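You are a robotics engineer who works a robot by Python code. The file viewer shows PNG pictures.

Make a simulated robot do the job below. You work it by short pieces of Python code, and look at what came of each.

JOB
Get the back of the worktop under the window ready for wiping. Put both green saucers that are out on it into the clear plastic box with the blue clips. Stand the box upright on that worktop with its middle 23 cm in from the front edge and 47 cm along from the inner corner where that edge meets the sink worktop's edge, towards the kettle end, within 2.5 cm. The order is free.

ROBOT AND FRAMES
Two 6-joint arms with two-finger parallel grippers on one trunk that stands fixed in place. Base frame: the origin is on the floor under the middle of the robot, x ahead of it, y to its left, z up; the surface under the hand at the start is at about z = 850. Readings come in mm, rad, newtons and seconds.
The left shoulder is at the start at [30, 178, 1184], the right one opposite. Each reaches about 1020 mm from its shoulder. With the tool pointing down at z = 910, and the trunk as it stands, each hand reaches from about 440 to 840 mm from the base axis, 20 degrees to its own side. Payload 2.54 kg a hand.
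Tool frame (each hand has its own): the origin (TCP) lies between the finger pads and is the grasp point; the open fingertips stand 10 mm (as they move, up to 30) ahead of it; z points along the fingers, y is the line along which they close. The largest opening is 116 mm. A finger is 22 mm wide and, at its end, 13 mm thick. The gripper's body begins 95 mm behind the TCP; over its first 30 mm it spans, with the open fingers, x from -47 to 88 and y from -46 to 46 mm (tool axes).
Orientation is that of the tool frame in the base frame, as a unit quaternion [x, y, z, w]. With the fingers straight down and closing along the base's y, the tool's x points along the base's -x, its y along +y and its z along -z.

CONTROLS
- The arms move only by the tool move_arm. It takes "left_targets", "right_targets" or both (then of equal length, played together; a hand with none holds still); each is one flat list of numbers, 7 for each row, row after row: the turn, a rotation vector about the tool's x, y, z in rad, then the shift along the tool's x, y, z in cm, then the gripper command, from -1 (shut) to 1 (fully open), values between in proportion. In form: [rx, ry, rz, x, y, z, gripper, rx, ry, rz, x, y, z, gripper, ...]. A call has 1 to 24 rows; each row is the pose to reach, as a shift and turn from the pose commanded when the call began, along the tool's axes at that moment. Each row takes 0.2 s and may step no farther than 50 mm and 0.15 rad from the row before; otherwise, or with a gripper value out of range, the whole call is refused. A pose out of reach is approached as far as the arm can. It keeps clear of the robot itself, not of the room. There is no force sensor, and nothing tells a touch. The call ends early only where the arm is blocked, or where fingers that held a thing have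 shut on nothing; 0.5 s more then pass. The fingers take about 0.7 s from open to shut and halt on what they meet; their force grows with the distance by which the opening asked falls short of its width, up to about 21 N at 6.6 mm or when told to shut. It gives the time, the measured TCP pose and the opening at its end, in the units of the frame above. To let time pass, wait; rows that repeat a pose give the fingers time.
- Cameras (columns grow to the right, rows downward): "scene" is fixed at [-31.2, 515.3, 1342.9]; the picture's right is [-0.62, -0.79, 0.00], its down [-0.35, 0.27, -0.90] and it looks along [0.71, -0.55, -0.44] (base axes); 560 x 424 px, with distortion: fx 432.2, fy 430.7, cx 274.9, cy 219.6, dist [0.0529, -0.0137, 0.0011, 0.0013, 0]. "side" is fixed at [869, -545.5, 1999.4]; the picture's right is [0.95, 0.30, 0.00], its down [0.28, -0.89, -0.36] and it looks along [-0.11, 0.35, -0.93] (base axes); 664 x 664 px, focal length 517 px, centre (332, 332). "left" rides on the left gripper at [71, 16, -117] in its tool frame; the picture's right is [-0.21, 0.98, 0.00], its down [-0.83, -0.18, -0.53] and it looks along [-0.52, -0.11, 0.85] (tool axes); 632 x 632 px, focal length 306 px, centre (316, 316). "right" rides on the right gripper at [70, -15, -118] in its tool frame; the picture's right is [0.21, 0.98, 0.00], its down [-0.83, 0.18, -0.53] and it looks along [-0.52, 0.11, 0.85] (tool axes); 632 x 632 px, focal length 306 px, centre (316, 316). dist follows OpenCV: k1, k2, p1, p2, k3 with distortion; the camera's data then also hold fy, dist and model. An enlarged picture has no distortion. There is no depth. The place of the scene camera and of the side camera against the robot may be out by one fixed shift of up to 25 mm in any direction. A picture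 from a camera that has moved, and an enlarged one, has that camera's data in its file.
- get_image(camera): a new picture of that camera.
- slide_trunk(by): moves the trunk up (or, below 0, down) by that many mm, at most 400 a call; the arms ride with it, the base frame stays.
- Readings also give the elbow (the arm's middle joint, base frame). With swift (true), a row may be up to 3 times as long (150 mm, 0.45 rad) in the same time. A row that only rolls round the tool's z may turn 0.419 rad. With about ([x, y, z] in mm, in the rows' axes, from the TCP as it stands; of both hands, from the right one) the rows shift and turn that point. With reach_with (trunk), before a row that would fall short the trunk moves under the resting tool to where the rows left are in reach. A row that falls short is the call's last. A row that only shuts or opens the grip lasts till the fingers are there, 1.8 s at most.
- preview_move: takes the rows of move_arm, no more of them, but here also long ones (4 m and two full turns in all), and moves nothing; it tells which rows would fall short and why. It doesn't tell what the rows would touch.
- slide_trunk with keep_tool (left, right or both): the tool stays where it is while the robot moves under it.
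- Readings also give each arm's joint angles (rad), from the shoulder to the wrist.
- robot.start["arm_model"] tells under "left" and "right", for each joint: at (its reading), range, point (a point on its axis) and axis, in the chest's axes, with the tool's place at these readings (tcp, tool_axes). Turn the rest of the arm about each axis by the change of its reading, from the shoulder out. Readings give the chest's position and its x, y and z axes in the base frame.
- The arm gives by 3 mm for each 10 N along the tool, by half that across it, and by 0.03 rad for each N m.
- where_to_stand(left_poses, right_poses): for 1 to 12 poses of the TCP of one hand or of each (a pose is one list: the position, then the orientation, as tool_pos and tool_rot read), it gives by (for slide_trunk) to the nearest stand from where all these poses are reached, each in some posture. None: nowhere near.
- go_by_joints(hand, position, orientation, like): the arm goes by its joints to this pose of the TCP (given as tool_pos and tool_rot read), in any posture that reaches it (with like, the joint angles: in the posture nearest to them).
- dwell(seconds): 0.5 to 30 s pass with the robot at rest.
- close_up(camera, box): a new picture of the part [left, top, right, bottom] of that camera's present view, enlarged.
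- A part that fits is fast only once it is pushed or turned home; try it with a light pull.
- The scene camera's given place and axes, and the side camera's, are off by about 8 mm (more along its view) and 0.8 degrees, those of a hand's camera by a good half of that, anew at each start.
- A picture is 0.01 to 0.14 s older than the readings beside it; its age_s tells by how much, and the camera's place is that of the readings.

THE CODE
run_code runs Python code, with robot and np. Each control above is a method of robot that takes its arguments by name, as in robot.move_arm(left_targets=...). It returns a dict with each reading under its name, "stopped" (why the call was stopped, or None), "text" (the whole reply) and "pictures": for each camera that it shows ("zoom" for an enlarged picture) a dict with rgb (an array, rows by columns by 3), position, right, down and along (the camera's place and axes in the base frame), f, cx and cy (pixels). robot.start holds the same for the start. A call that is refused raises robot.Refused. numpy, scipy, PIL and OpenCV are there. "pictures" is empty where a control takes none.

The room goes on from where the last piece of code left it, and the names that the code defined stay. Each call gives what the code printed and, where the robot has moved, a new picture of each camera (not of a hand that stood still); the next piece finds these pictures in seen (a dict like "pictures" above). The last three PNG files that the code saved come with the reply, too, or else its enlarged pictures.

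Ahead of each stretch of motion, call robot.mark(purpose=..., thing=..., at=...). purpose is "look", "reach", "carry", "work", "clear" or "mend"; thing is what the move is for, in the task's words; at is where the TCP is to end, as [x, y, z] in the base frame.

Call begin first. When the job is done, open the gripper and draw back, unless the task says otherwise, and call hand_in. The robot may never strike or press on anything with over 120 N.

Request:
begin()

```text
The code runs in /workdir/runs/start0.
t: 0.0
left_tool_pos: [542.5, 241.8, 1216.0]
left_tool_rot: [0.0, 1.0, 0.0, -0.001]
left_finger_gap: 115.9
left_joint angles: [0.124, 0.264, 0.0, 1.763, 0.0, 1.569, -0.124]
left_elbow: [121.9, 188.3, 1522.9]
right_tool_pos: [523.1, -188.6, 1180.1]
right_tool_rot: [0.0, 1.0, 0.0, 0.0]
right_finger_gap: 115.9
right_joint angles: [0.023, 0.227, 0.0, 1.885, 0.0, 1.569, -0.023]
right_elbow: [112.5, -180.6, 1526.7]
trunk travel left (down, up): [-232.0, 308.0]
chest position: [3.1, 0.7, 1181.5]
chest axes: [[1.0, -0.0002, -0.0027], [0.0002, 1.0, -0.0001], [0.0027, 0.0001, 1.0]]
at 0 s; pictures: scene, right, left, side
```

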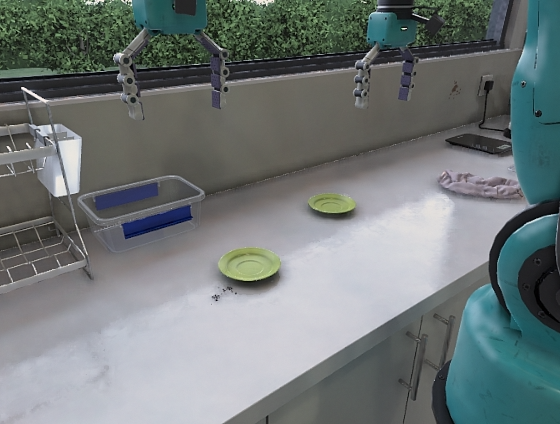

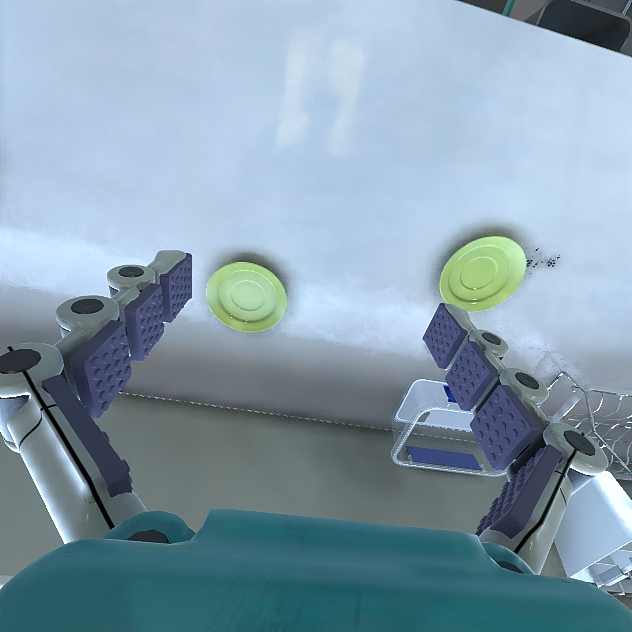

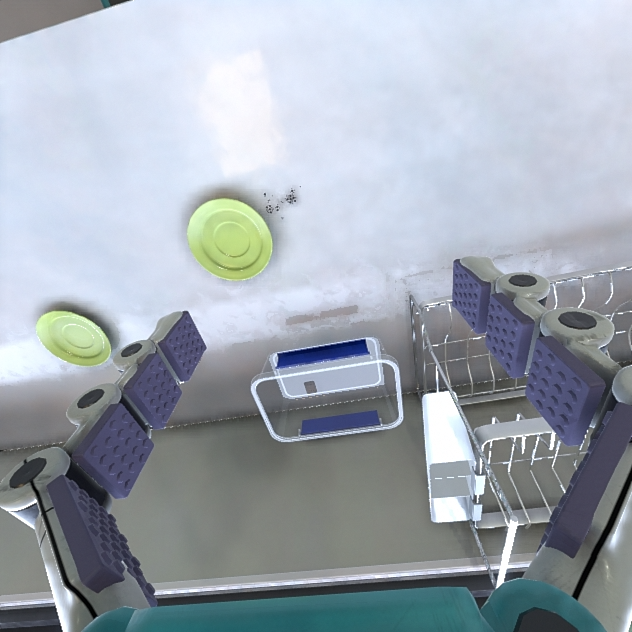

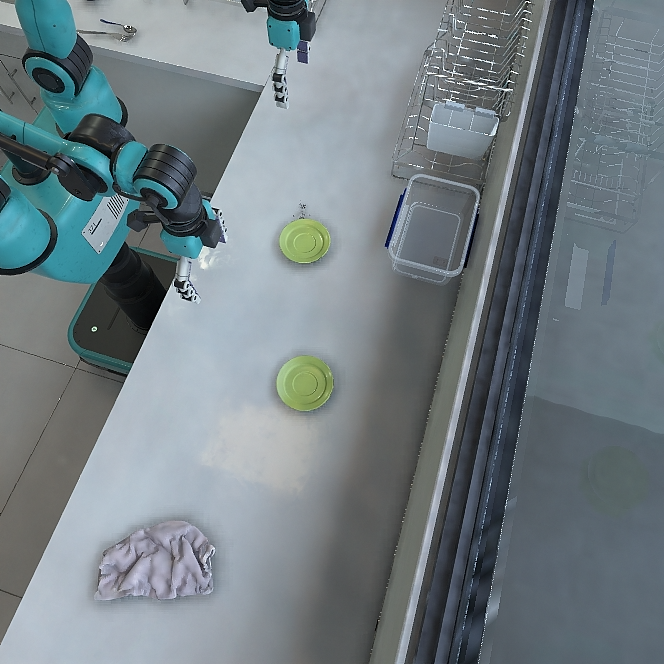

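```python
from PIL import Image
import json
print(robot.start.keys())
print(robot.start['arm_model'])
P0=robot.start['pictures']
for k,p in P0.items():
    print(k,{a:b for a,b in p.items() if a!='rgb'})
z1=robot.close_up(camera='side',box=[360,150,510,300])
z2=robot.close_up(camera='side',box=[170,0,370,200])
z3=robot.close_up(camera='scene',box=[60,150,300,310])
print({a:b for a,b in z1['pictures']['zoom'].items() if a!='rgb'}, z1['pictures']['zoom']['rgb'].shape)
```

```text
dict_keys(['stopped', 'text', 't', 'left_tool_pos', 'left_tool_rot', 'left_finger_gap', 'left_joint angles', 'left_elbow', 'right_tool_pos', 'right_tool_rot', 'right_finger_gap', 'right_joint angles', 'right_elbow', 'trunk travel left (down, up)', 'chest position', 'chest axes', 'pictures', 'arm_model'])
{'left': {'at': [0.12357, 0.26285, 0.0, 1.76296, 0.00017, 1.56905, -0.12357], 'range': [[-2.25147, 2.25147], [-0.90757, 1.46608], [0.0, 0.0], [0.48869, 2.9147], [-2.86234, 2.86234], [-2.00713, 2.00713], [-3.00197, 3.00197]], 'point': [[27.2, 178.0, -162.3], [26.8, 178.0, 1.4], [53.9, 181.3, 103.9], [117.0, 189.2, 343.1], [435.2, 228.7, 281.6], [534.4, 241.0, 281.9], [534.7, 241.0, 216.9]], 'axis': [[-0.0027, -0.0001, 1.0], [0.0, 0.0, 0.0], [0.0, 0.0, 0.0], [0.0, 0.0, 0.0], [-0.9924, -0.1232, -0.0027], [-0.1232, 0.9924, -0.0003], [-0.0045, -0.0002, 1.0]], 'slides': [False, False, False, False, False, False, False], 'tcp': [535.5, 241.1, 36.9], 'tool_axes': [[-1.0, 0.0001, -0.0045], [0.0002, 1.0, 0.0002], [0.0045, 0.0002, -1.0]]}, 'right': {'at': [0.02251, 0.22654, 0.0, 1.8853, -0.00017, 1.56888, -0.02234], 'range': [[-2.25147, 2.25147], [-0.90757, 1.46608], [0.0, 0.0], [0.48869, 2.9147], [-2.86234, 2.86234], [-2.00713, 2.00713], [-3.00197, 3.00197]], 'point': [[27.2, -178.3, -162.4], [26.8, -178.3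, 1.4], [50.3, -178.9, 104.8], [105.2, -180.1, 346.2], [415.8, -187.1, 246.0], [515.8, -189.4, 246.3], [516.1, -189.4, 181.3]], 'axis': [[0.0027, 0.0001, -1.0], [0.0, 0.0, 0.0], [0.0, 0.0, 0.0], [0.0, 0.0, 0.0], [0.9998, -0.0225, 0.0027], [0.0225, 0.9997, 0.0001], [0.0046, 0.0, -1.0]], 'slides': [False, False, False, False, False, False, False], 'tcp': [516.9, -189.4, 1.3], 'tool_axes': [[-1.0, 0.0002, -0.0046], [0.0002, 1.0, 0.0], [0.0046, 0.0, -1.0]]}}
scene {'position': array([ -31.2,  515.3, 1342.9]), 'right': array([-0.6164, -0.7875,  0.    ]), 'down': array([-0.3466,  0.2713, -0.8979]), 'along': array([ 0.7071, -0.5534, -0.4402]), 'f': 432.2, 'cx': 274.9, 'cy': 219.6, 'fy': 430.7, 'dist': array([ 0.0529, -0.0137,  0.0011,  0.0013,  0.    ]), 'model': 'radial', 'age_s': 0.117}
right {'position': array([ 453.5, -204.5, 1297.3]), 'right': array([-2.141e-01,  9.768e-01,  7.000e-04]), 'down': array([0.8263, 0.1807, 0.5335]), 'along': array([ 0.521 ,  0.1148, -0.8458]), 'f': 305.8, 'cx': 316.0, 'cy': 316.0, 'age_s': 0.019}
left {'position': array([ 471.5,  256.3, 1334.8]), 'right': array([2.157e-01, 9.764e-01, 8.000e-04]), 'down': array([ 0.8258, -0.1829,  0.5335]), 'along': array([ 0.5211, -0.1144, -0.8457]), 'f': 305.8, 'cx': 316.0, 'cy': 316.0, 'age_s': 0.015}
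side {'position': array([ 869. , -545.5, 1999.4]), 'right': array([0.9531, 0.3028, 0.    ]), 'down': array([ 0.2819, -0.8874, -0.3647]), 'along': array([-0.1104,  0.3476, -0.9311]), 'f': 516.7, 'cx': 332.0, 'cy': 332.0, 'age_s': 0.084}
{'position': array([ 869. , -545.5, 1999.4]), 'right': array([0.9531, 0.3028, 0.    ]), 'down': array([ 0.2819, -0.8874, -0.3647]), 'along': array([-0.1104,  0.3476, -0.9311]), 'f': 2287.2, 'cx': -123.9, 'cy': 805.7, 'age_s': 0.084} (664, 664, 3)
at 0 s; pictures: 002_zoom.png, 003_zoom.png, 004_zoom.png
```

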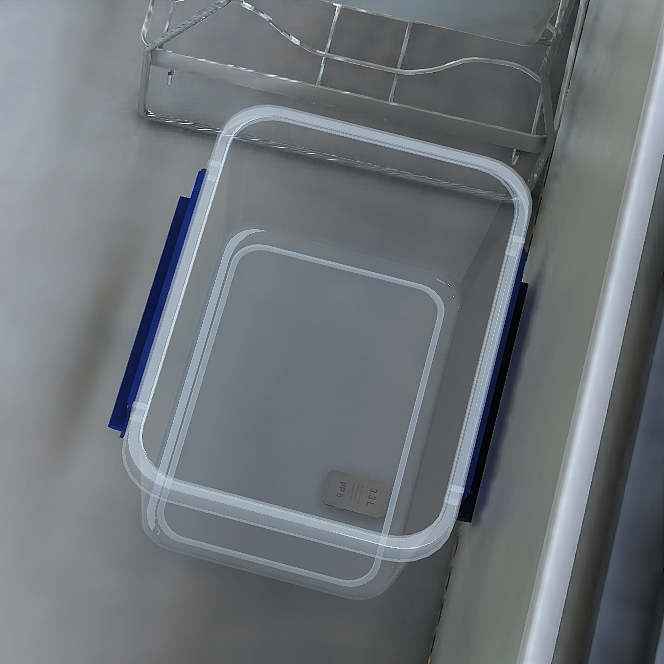

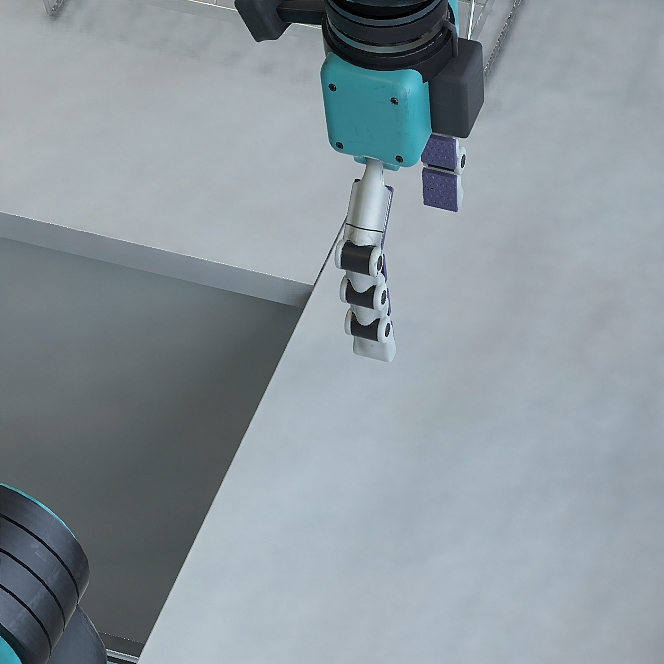

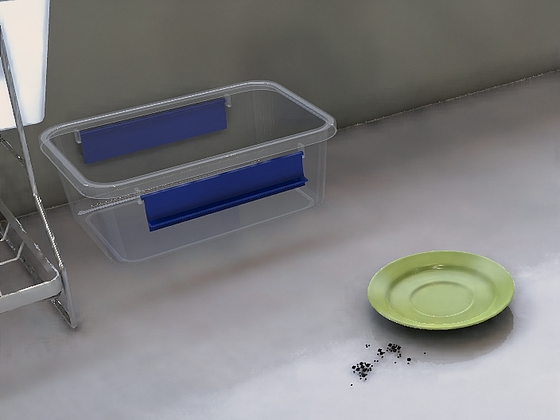

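```python
import cv2
from scipy.spatial.transform import Rotation as Rot
def ray(p,u,v):
    fy=p.get('fy',p['f'])
    if 'dist' in p and p['dist'] is not None:
        K=np.array([[p['f'],0,p['cx']],[0,fy,p['cy']],[0,0,1]])
        x,y=cv2.undistortPoints(np.array([[[u,v]]],float),K,np.array(p['dist']))[0,0]
    else:
        x=(u-p['cx'])/p['f']; y=(v-p['cy'])/fy
    d=np.array(p['along'])+x*np.array(p['right'])+y*np.array(p['down'])
    return np.array(p['position'],float),d/np.linalg.norm(d)
def onz(p,u,v,z):
    o,d=ray(p,u,v); return o+d*(z-o[2])/d[2]
def proj(p,X):
    X=np.atleast_2d(np.array(X,float))-np.array(p['position'])
    x=X@np.array(p['right']); y=X@np.array(p['down']); z=X@np.array(p['along'])
    x=x/z;y=y/z
    if 'dist' in p:
        k1,k2,p1,p2,k3=p['dist']; r2=x*x+y*y; R=1+k1*r2+k2*r2**2+k3*r2**3
        x,y=x*R+2*p1*x*y+p2*(r2+2*x*x), y*R+p1*(r2+2*y*y)+2*p2*x*y
    return np.c_[p['cx']+p['f']*x,p['cy']+p.get('fy',p['f'])*y]
def tri(obs):
    A=np.zeros((3,3));b=np.zeros(3)
    rs=[ray(*o) for o in obs]
    for o,d in rs:
        M=np.eye(3)-np.outer(d,d);A+=M;b+=M@o
    X=np.linalg.solve(A,b)
    return X,[np.linalg.norm(np.cross(X-o,d)) for o,d in rs]
np.set_printoptions(precision=1,suppress=True)
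Zs_box=z1['pictures']['zoom'];Zs_corner=z2['pictures']['zoom'];Zc_box=z3['pictures']['zoom']
print('corner',onz(Zs_corner,314,286,850))
for uv in [(139,662),(230,466)]: print('edge',onz(Zs_corner,*uv,850))
print('sink edge',onz(Zs_corner,0,212,850))
print('edge',onz(P0['side'],0,643,850))
print('edge left',onz(P0['left'],0,42,850),onz(P0['left'],128,0,850))
print('edge right',onz(P0['right'],456,0,850),onz(P0['right'],631,57,850))
print('s1',tri([(P0['side'],305,241),(P0['scene'],249,264),(P0['left'],230,238),(P0['right'],483,273)]))
print('s2',tri([(P0['side'],305,383),(P0['scene'],332,203),(P0['left'],73,338),(P0['right'],246,297)]))
a=robot.close_up(camera='left',box=[235,305,425,495]);Zl_box=a['pictures']['zoom']
a=robot.close_up(camera='left',box=[175,165,315,305]);Zl_s1=a['pictures']['zoom']
a=robot.close_up(camera='right',box=[190,240,300,350]);Zr_s2=a['pictures']['zoom']
```

```text
corner [309.3 562.6 850. ]
edge [314.1 147.5 850. ]
edge [311.6 353.4 850. ]
sink edge [  8.3 559.5 850. ]
edge [ 316.5 -926.2  850. ]
edge left [309.8 -94.9 850. ] [310.2  73.9 850. ]
edge right [315.5 -84.3 850. ] [315.8 129.3 850. ]
s1 (array([592.7,  91.3, 867.1]), [np.float64(2.3262480273112827), np.float64(5.348674282502764), np.float64(2.6707586276445006), np.float64(5.444985895748861)])
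s2 (array([ 710. , -262. ,  869.6]), [np.float64(4.6807610322963615), np.float64(2.6943017995218117), np.float64(3.482960795463563), np.float64(3.7776727506229766)])
at 0 s; pictures: 005_zoom.png, 006_zoom.png, 007_zoom.png
```

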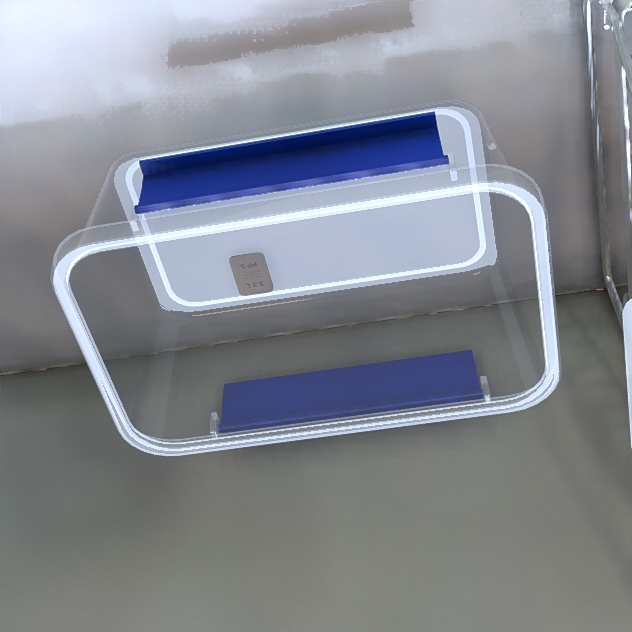

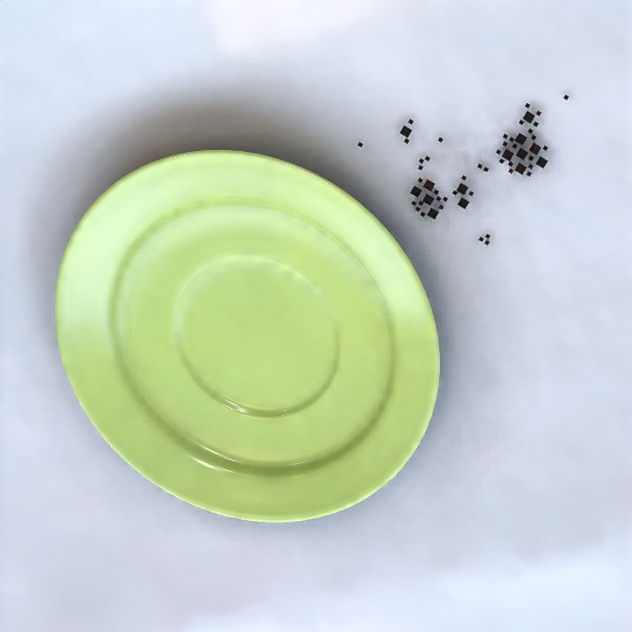

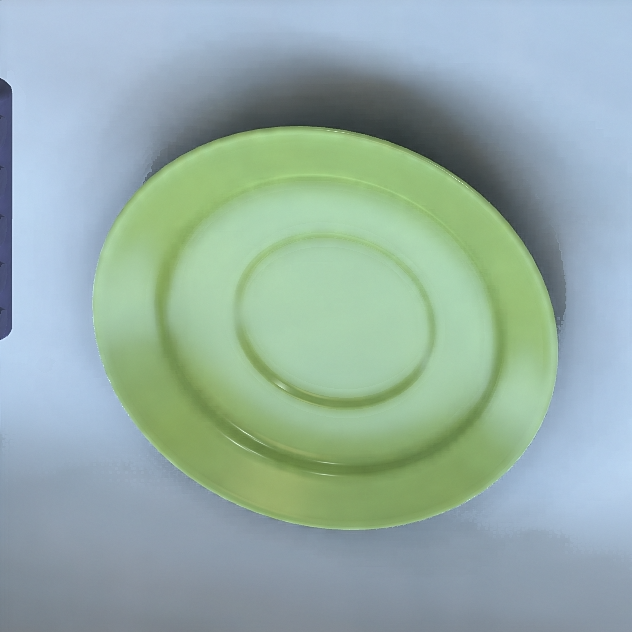

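```python
from scipy.optimize import least_squares
def zoom(cam,c,h):
    H,W=P0[cam]['rgb'].shape[:2]
    hx=h*W/H
    return robot.close_up(camera=cam,box=[int(c[0]-hx),int(c[1]-h),int(c[0]+hx),int(c[1]+h)])['pictures']['zoom']
S1={'side':zoom('side',(305,235),55),'scene':zoom('scene',(245,270),36),'left':Zl_s1,'right':zoom('right',(497,273),70)}
S2={'side':zoom('side',(305,383),55),'scene':zoom('scene',(332,205),36),'left':zoom('left',(73,338),53),'right':Zr_s2}
def green_contour(p):
    im=p['rgb'].astype(float)
    g=cv2.GaussianBlur((im[...,1]-im[...,2])/(im[...,1]+10),(0,0),1)
    m=(g>0.12).astype(np.uint8)
    cs,_=cv2.findContours(m,cv2.RETR_EXTERNAL,cv2.CHAIN_APPROX_NONE)
    return max(cs,key=cv2.contourArea)[:,0,:].astype(float)
def circfit(xy):
    A=np.c_[2*xy,np.ones(len(xy))];s=np.linalg.lstsq(A,(xy**2).sum(1),rcond=None)[0]
    r=np.sqrt(s[2]+s[0]**2+s[1]**2)
    return s[0],s[1],r,np.std(np.hypot(*(xy-s[:2]).T)-r)
for S in (S1,S2):
    for k,p in S.items():
        c=green_contour(p)[::8]
        for z in (865,870):
            print(k,z,np.array(circfit(np.array([onz(p,u,v,z)[:2] for u,v in c]))))
Image.fromarray(np.vstack([S1['scene']['rgb'],S2['scene']['rgb']])).resize((1120,1680)).save('a.png')
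Image.fromarray(np.hstack([S1['right']['rgb'],S2['left']['rgb']])).save('b.png')
Image.fromarray(np.hstack([S1['side']['rgb'],S2['side']['rgb']])).save('c.png')
```

```text
side 865 [592.5  94.5  65.2   0.2]
side 870 [593.7  91.7  64.9   0.2]
scene 865 [604.4  84.5  67.5   2.5]
scene 870 [597.8  89.   66.8   2.5]
left 865 [597.4  90.3  66.4   0.2]
left 870 [596.   92.1  65.6   0.2]
right 865 [593.8  89.7  63.9   1.2]
right 870 [592.2  86.2  63.1   1.2]
side 865 [ 712.8 -258.2   65.3    0.1]
side 870 [ 713.5 -259.5   65.     0.1]
scene 865 [ 716.5 -265.4   71.9    5.8]
scene 870 [ 708.7 -257.2   71.2    5.7]
left 865 [ 714.1 -269.7   66.1    0.3]
left 870 [ 711.5 -264.1   65.4    0.3]
right 865 [ 712.5 -261.7   64.6    0.2]
right 870 [ 709.5 -261.1   63.8    0.2]
at 0 s; pictures: a.png, b.png, c.png
```

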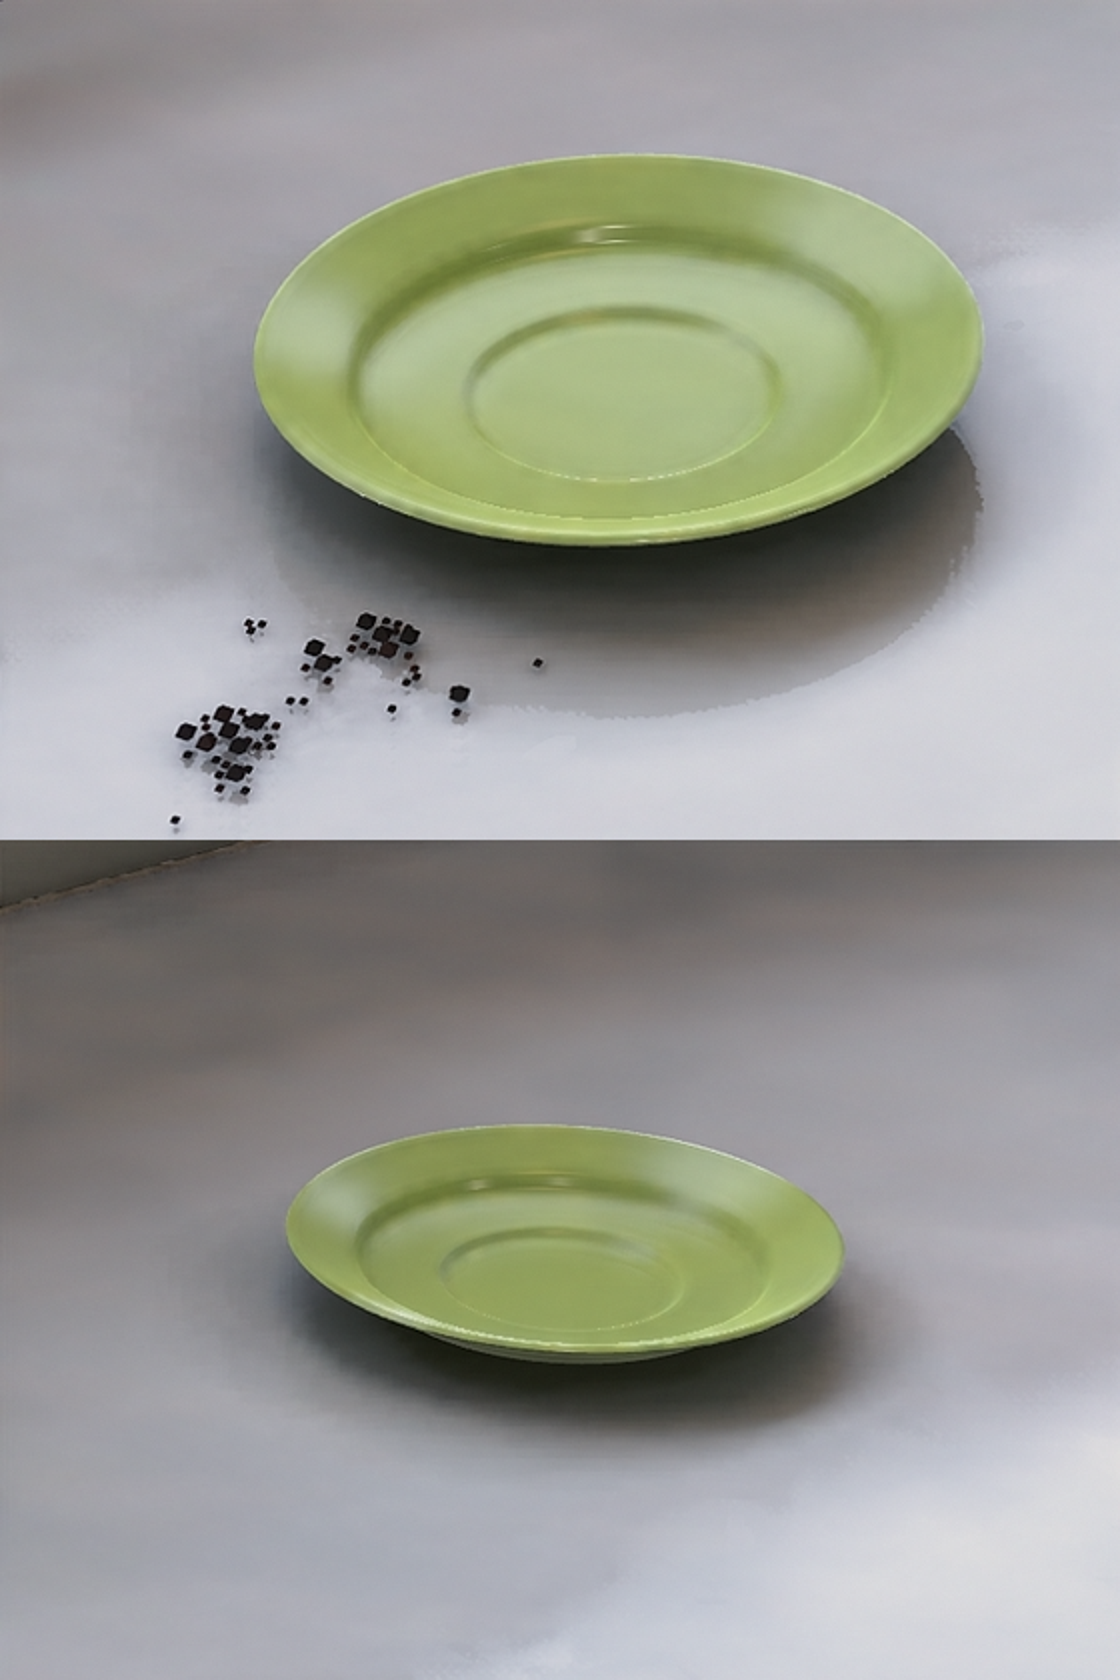

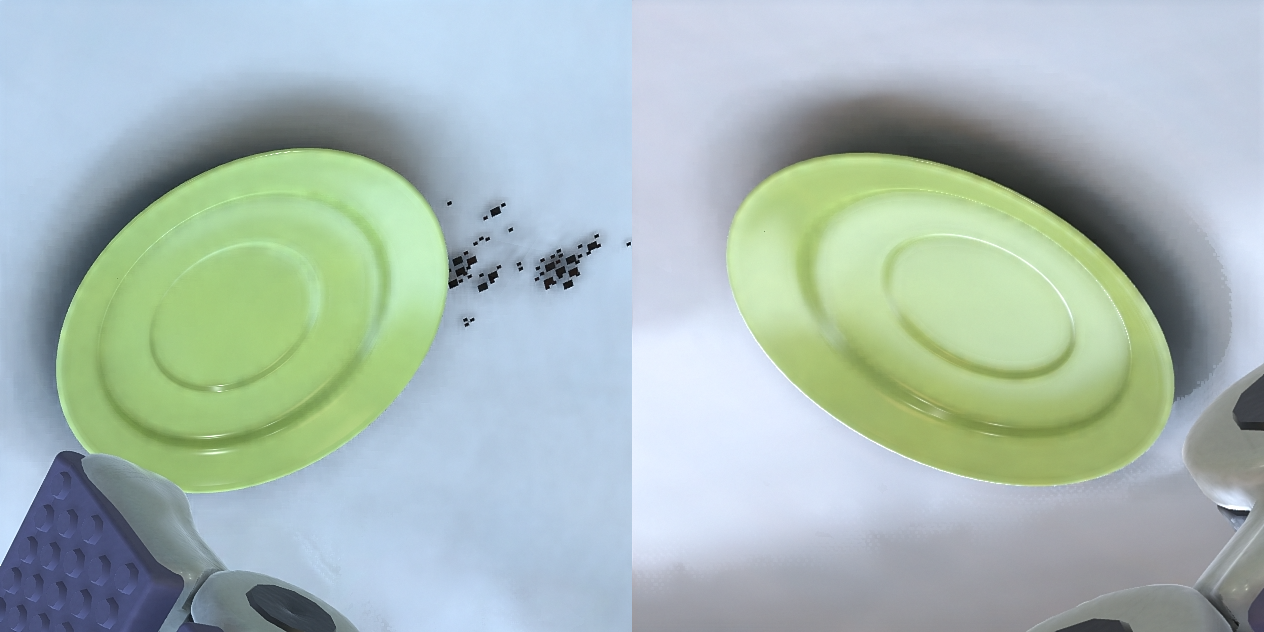

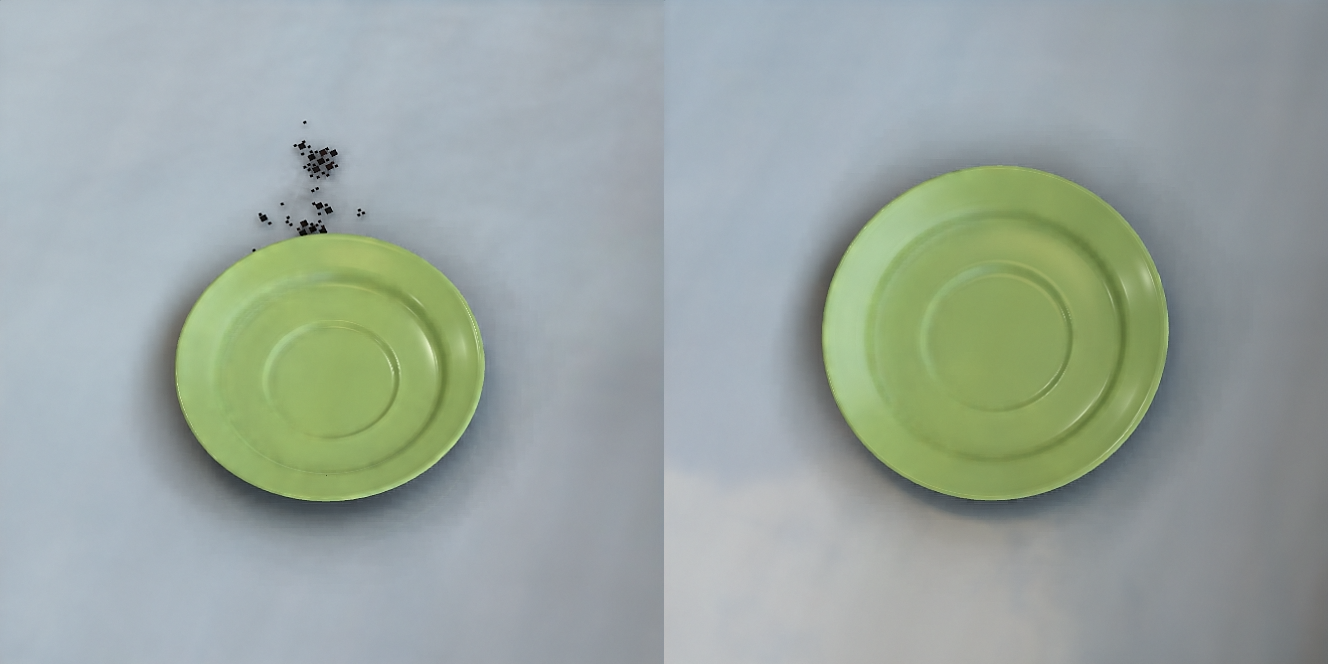

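```python
Zc_L=robot.close_up(camera='scene',box=[90,0,260,129])['pictures']['zoom']
Zc_R=robot.close_up(camera='scene',box=[320,10,460,116])['pictures']['zoom']
Zs_R=robot.close_up(camera='side',box=[120,180,250,310])['pictures']['zoom']
Zs_L=robot.close_up(camera='side',box=[225,0,345,120])['pictures']['zoom']
def save(name,*ims,scale=1):
    im=Image.fromarray(np.hstack([i['rgb'] if isinstance(i,dict) else i for i in ims]))
    if scale!=1: im=im.resize((int(im.width*scale),int(im.height*scale)),Image.BICUBIC)
    im.save(name)
save('a.png',Zc_L,scale=2);save('b.png',Zc_R,scale=2);save('c.png',Zs_R,Zs_L)
```

```text
at 0 s; pictures: a.png, b.png, c.png
```

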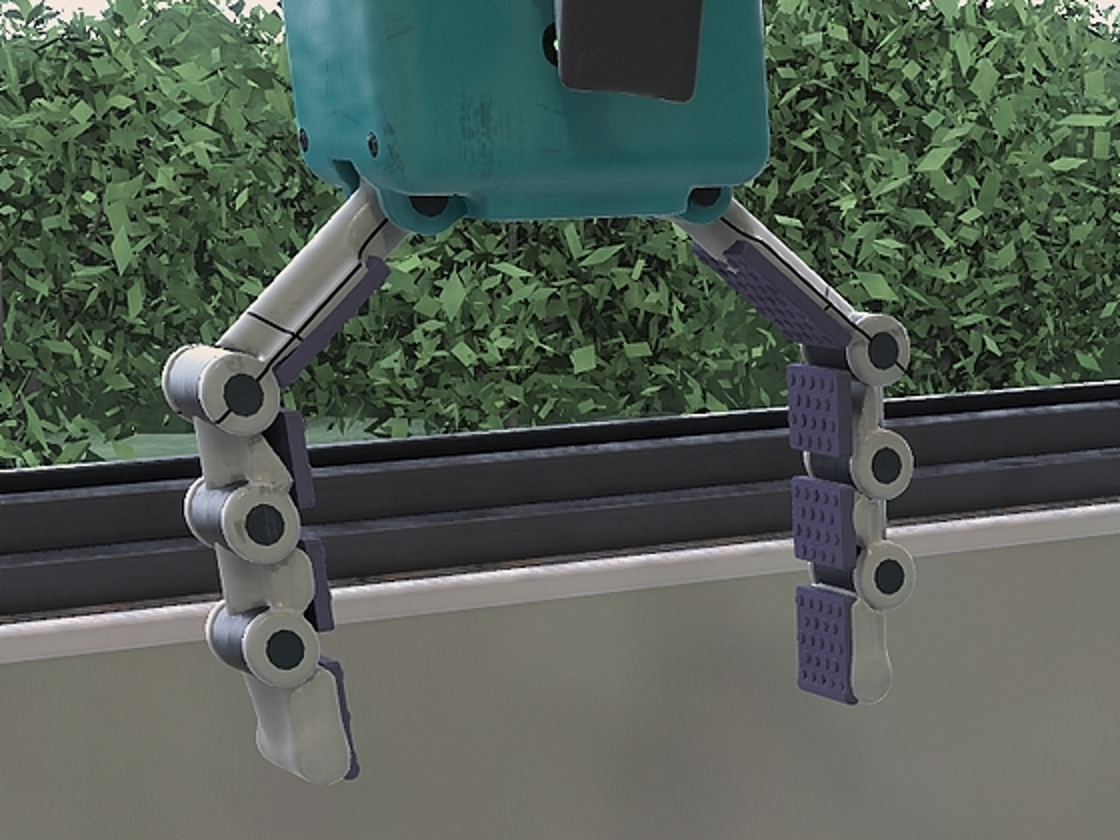

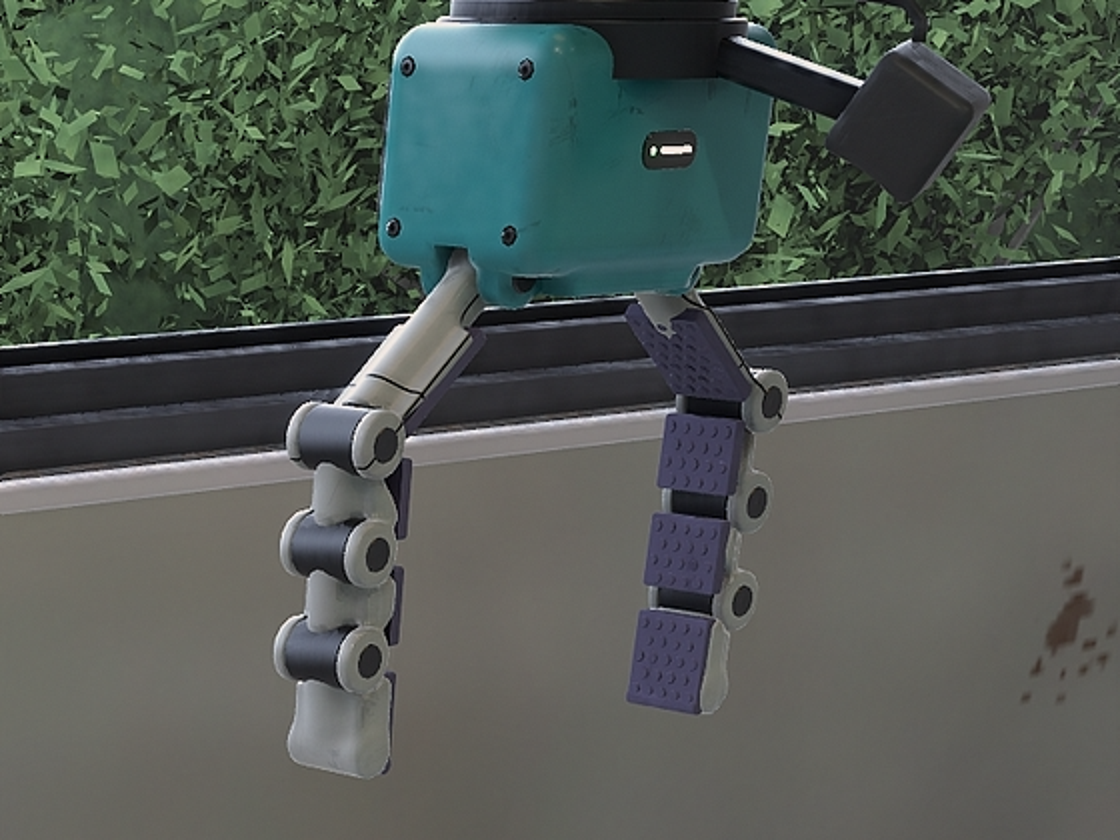

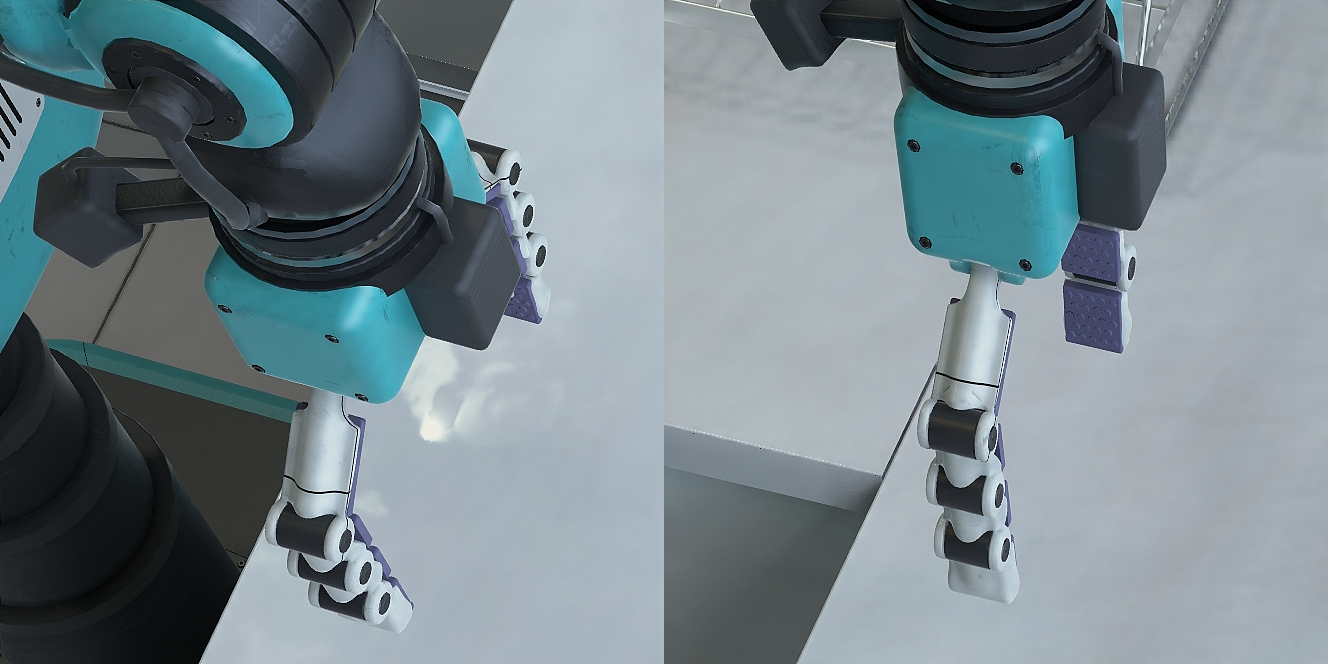

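```python
def cu(cam,box): return robot.close_up(camera=cam,box=box)['pictures']['zoom']
Zl_f1=cu('left',[0,295,220,515]);Zl_f2=cu('left',[432,240,632,440])
Zr_f1=cu('right',[0,220,210,430]);Zr_f2=cu('right',[410,285,620,495])
save('a.png',Zl_f1,Zl_f2);save('b.png',Zr_f1,Zr_f2)
Zr_box=cu('right',[380,360,520,500]);Zc_box2=cu('scene',[70,160,214,269])
save('c.png',Zc_box2,scale=2)
```

```text
at 0 s; pictures: a.png, b.png, c.png
```

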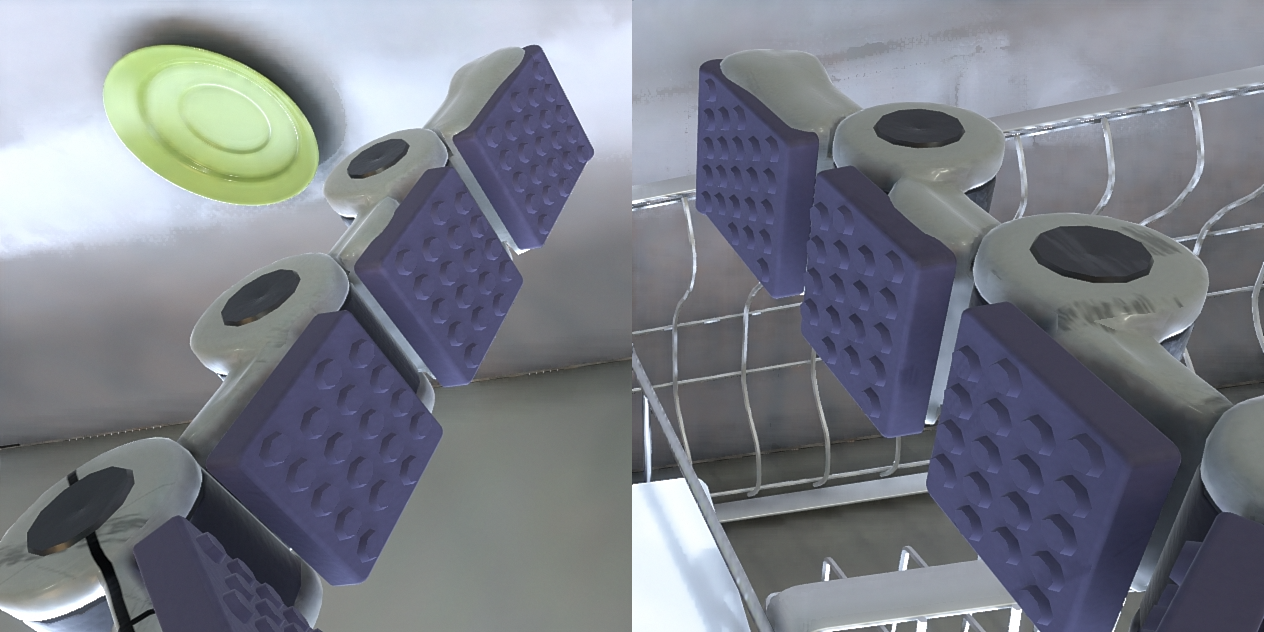

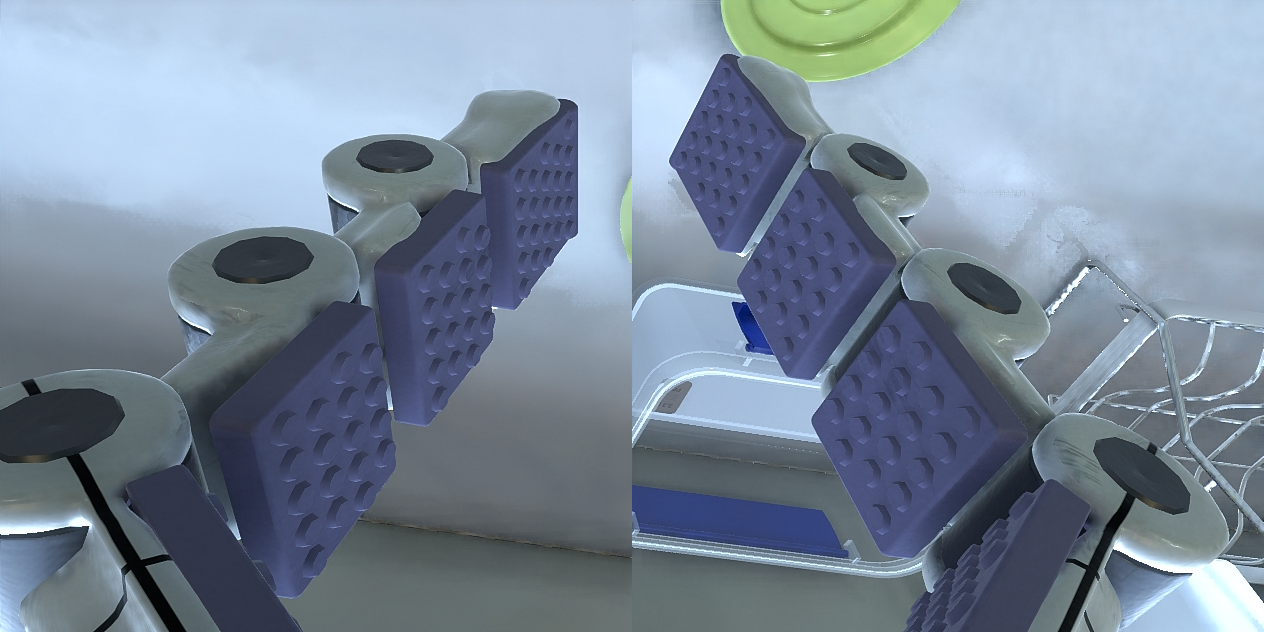

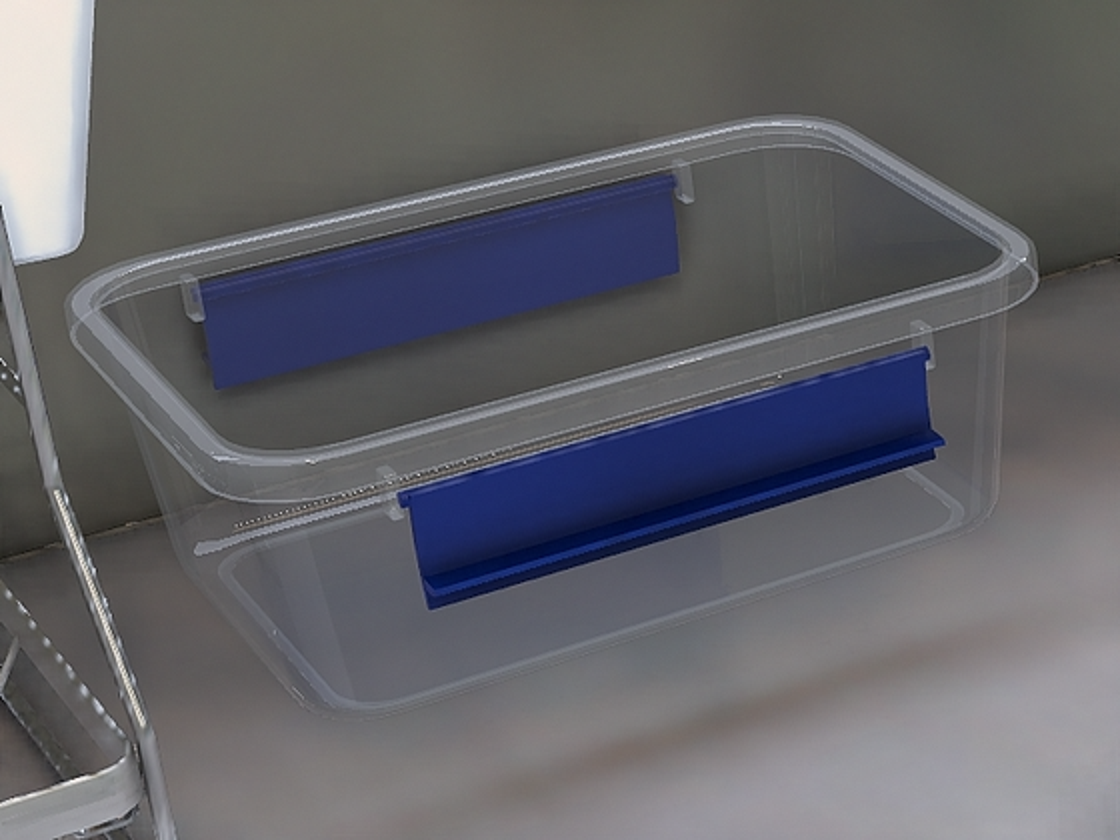

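```python
Ze={'side1':cu('side',[0,480,170,650]),'side2':cu('side',[340,480,524,664]),
    'left':cu('left',[0,0,140,140]),'right':cu('right',[442,0,632,190]),'scene':cu('scene',[210,205,500,424])}
save('a.png',Ze['side1'],Ze['side2']);save('b.png',Ze['left'],Ze['right']);save('c.png',Ze['scene'],scale=2)
```

```text
at 0 s; pictures: a.png, b.png, c.png
```

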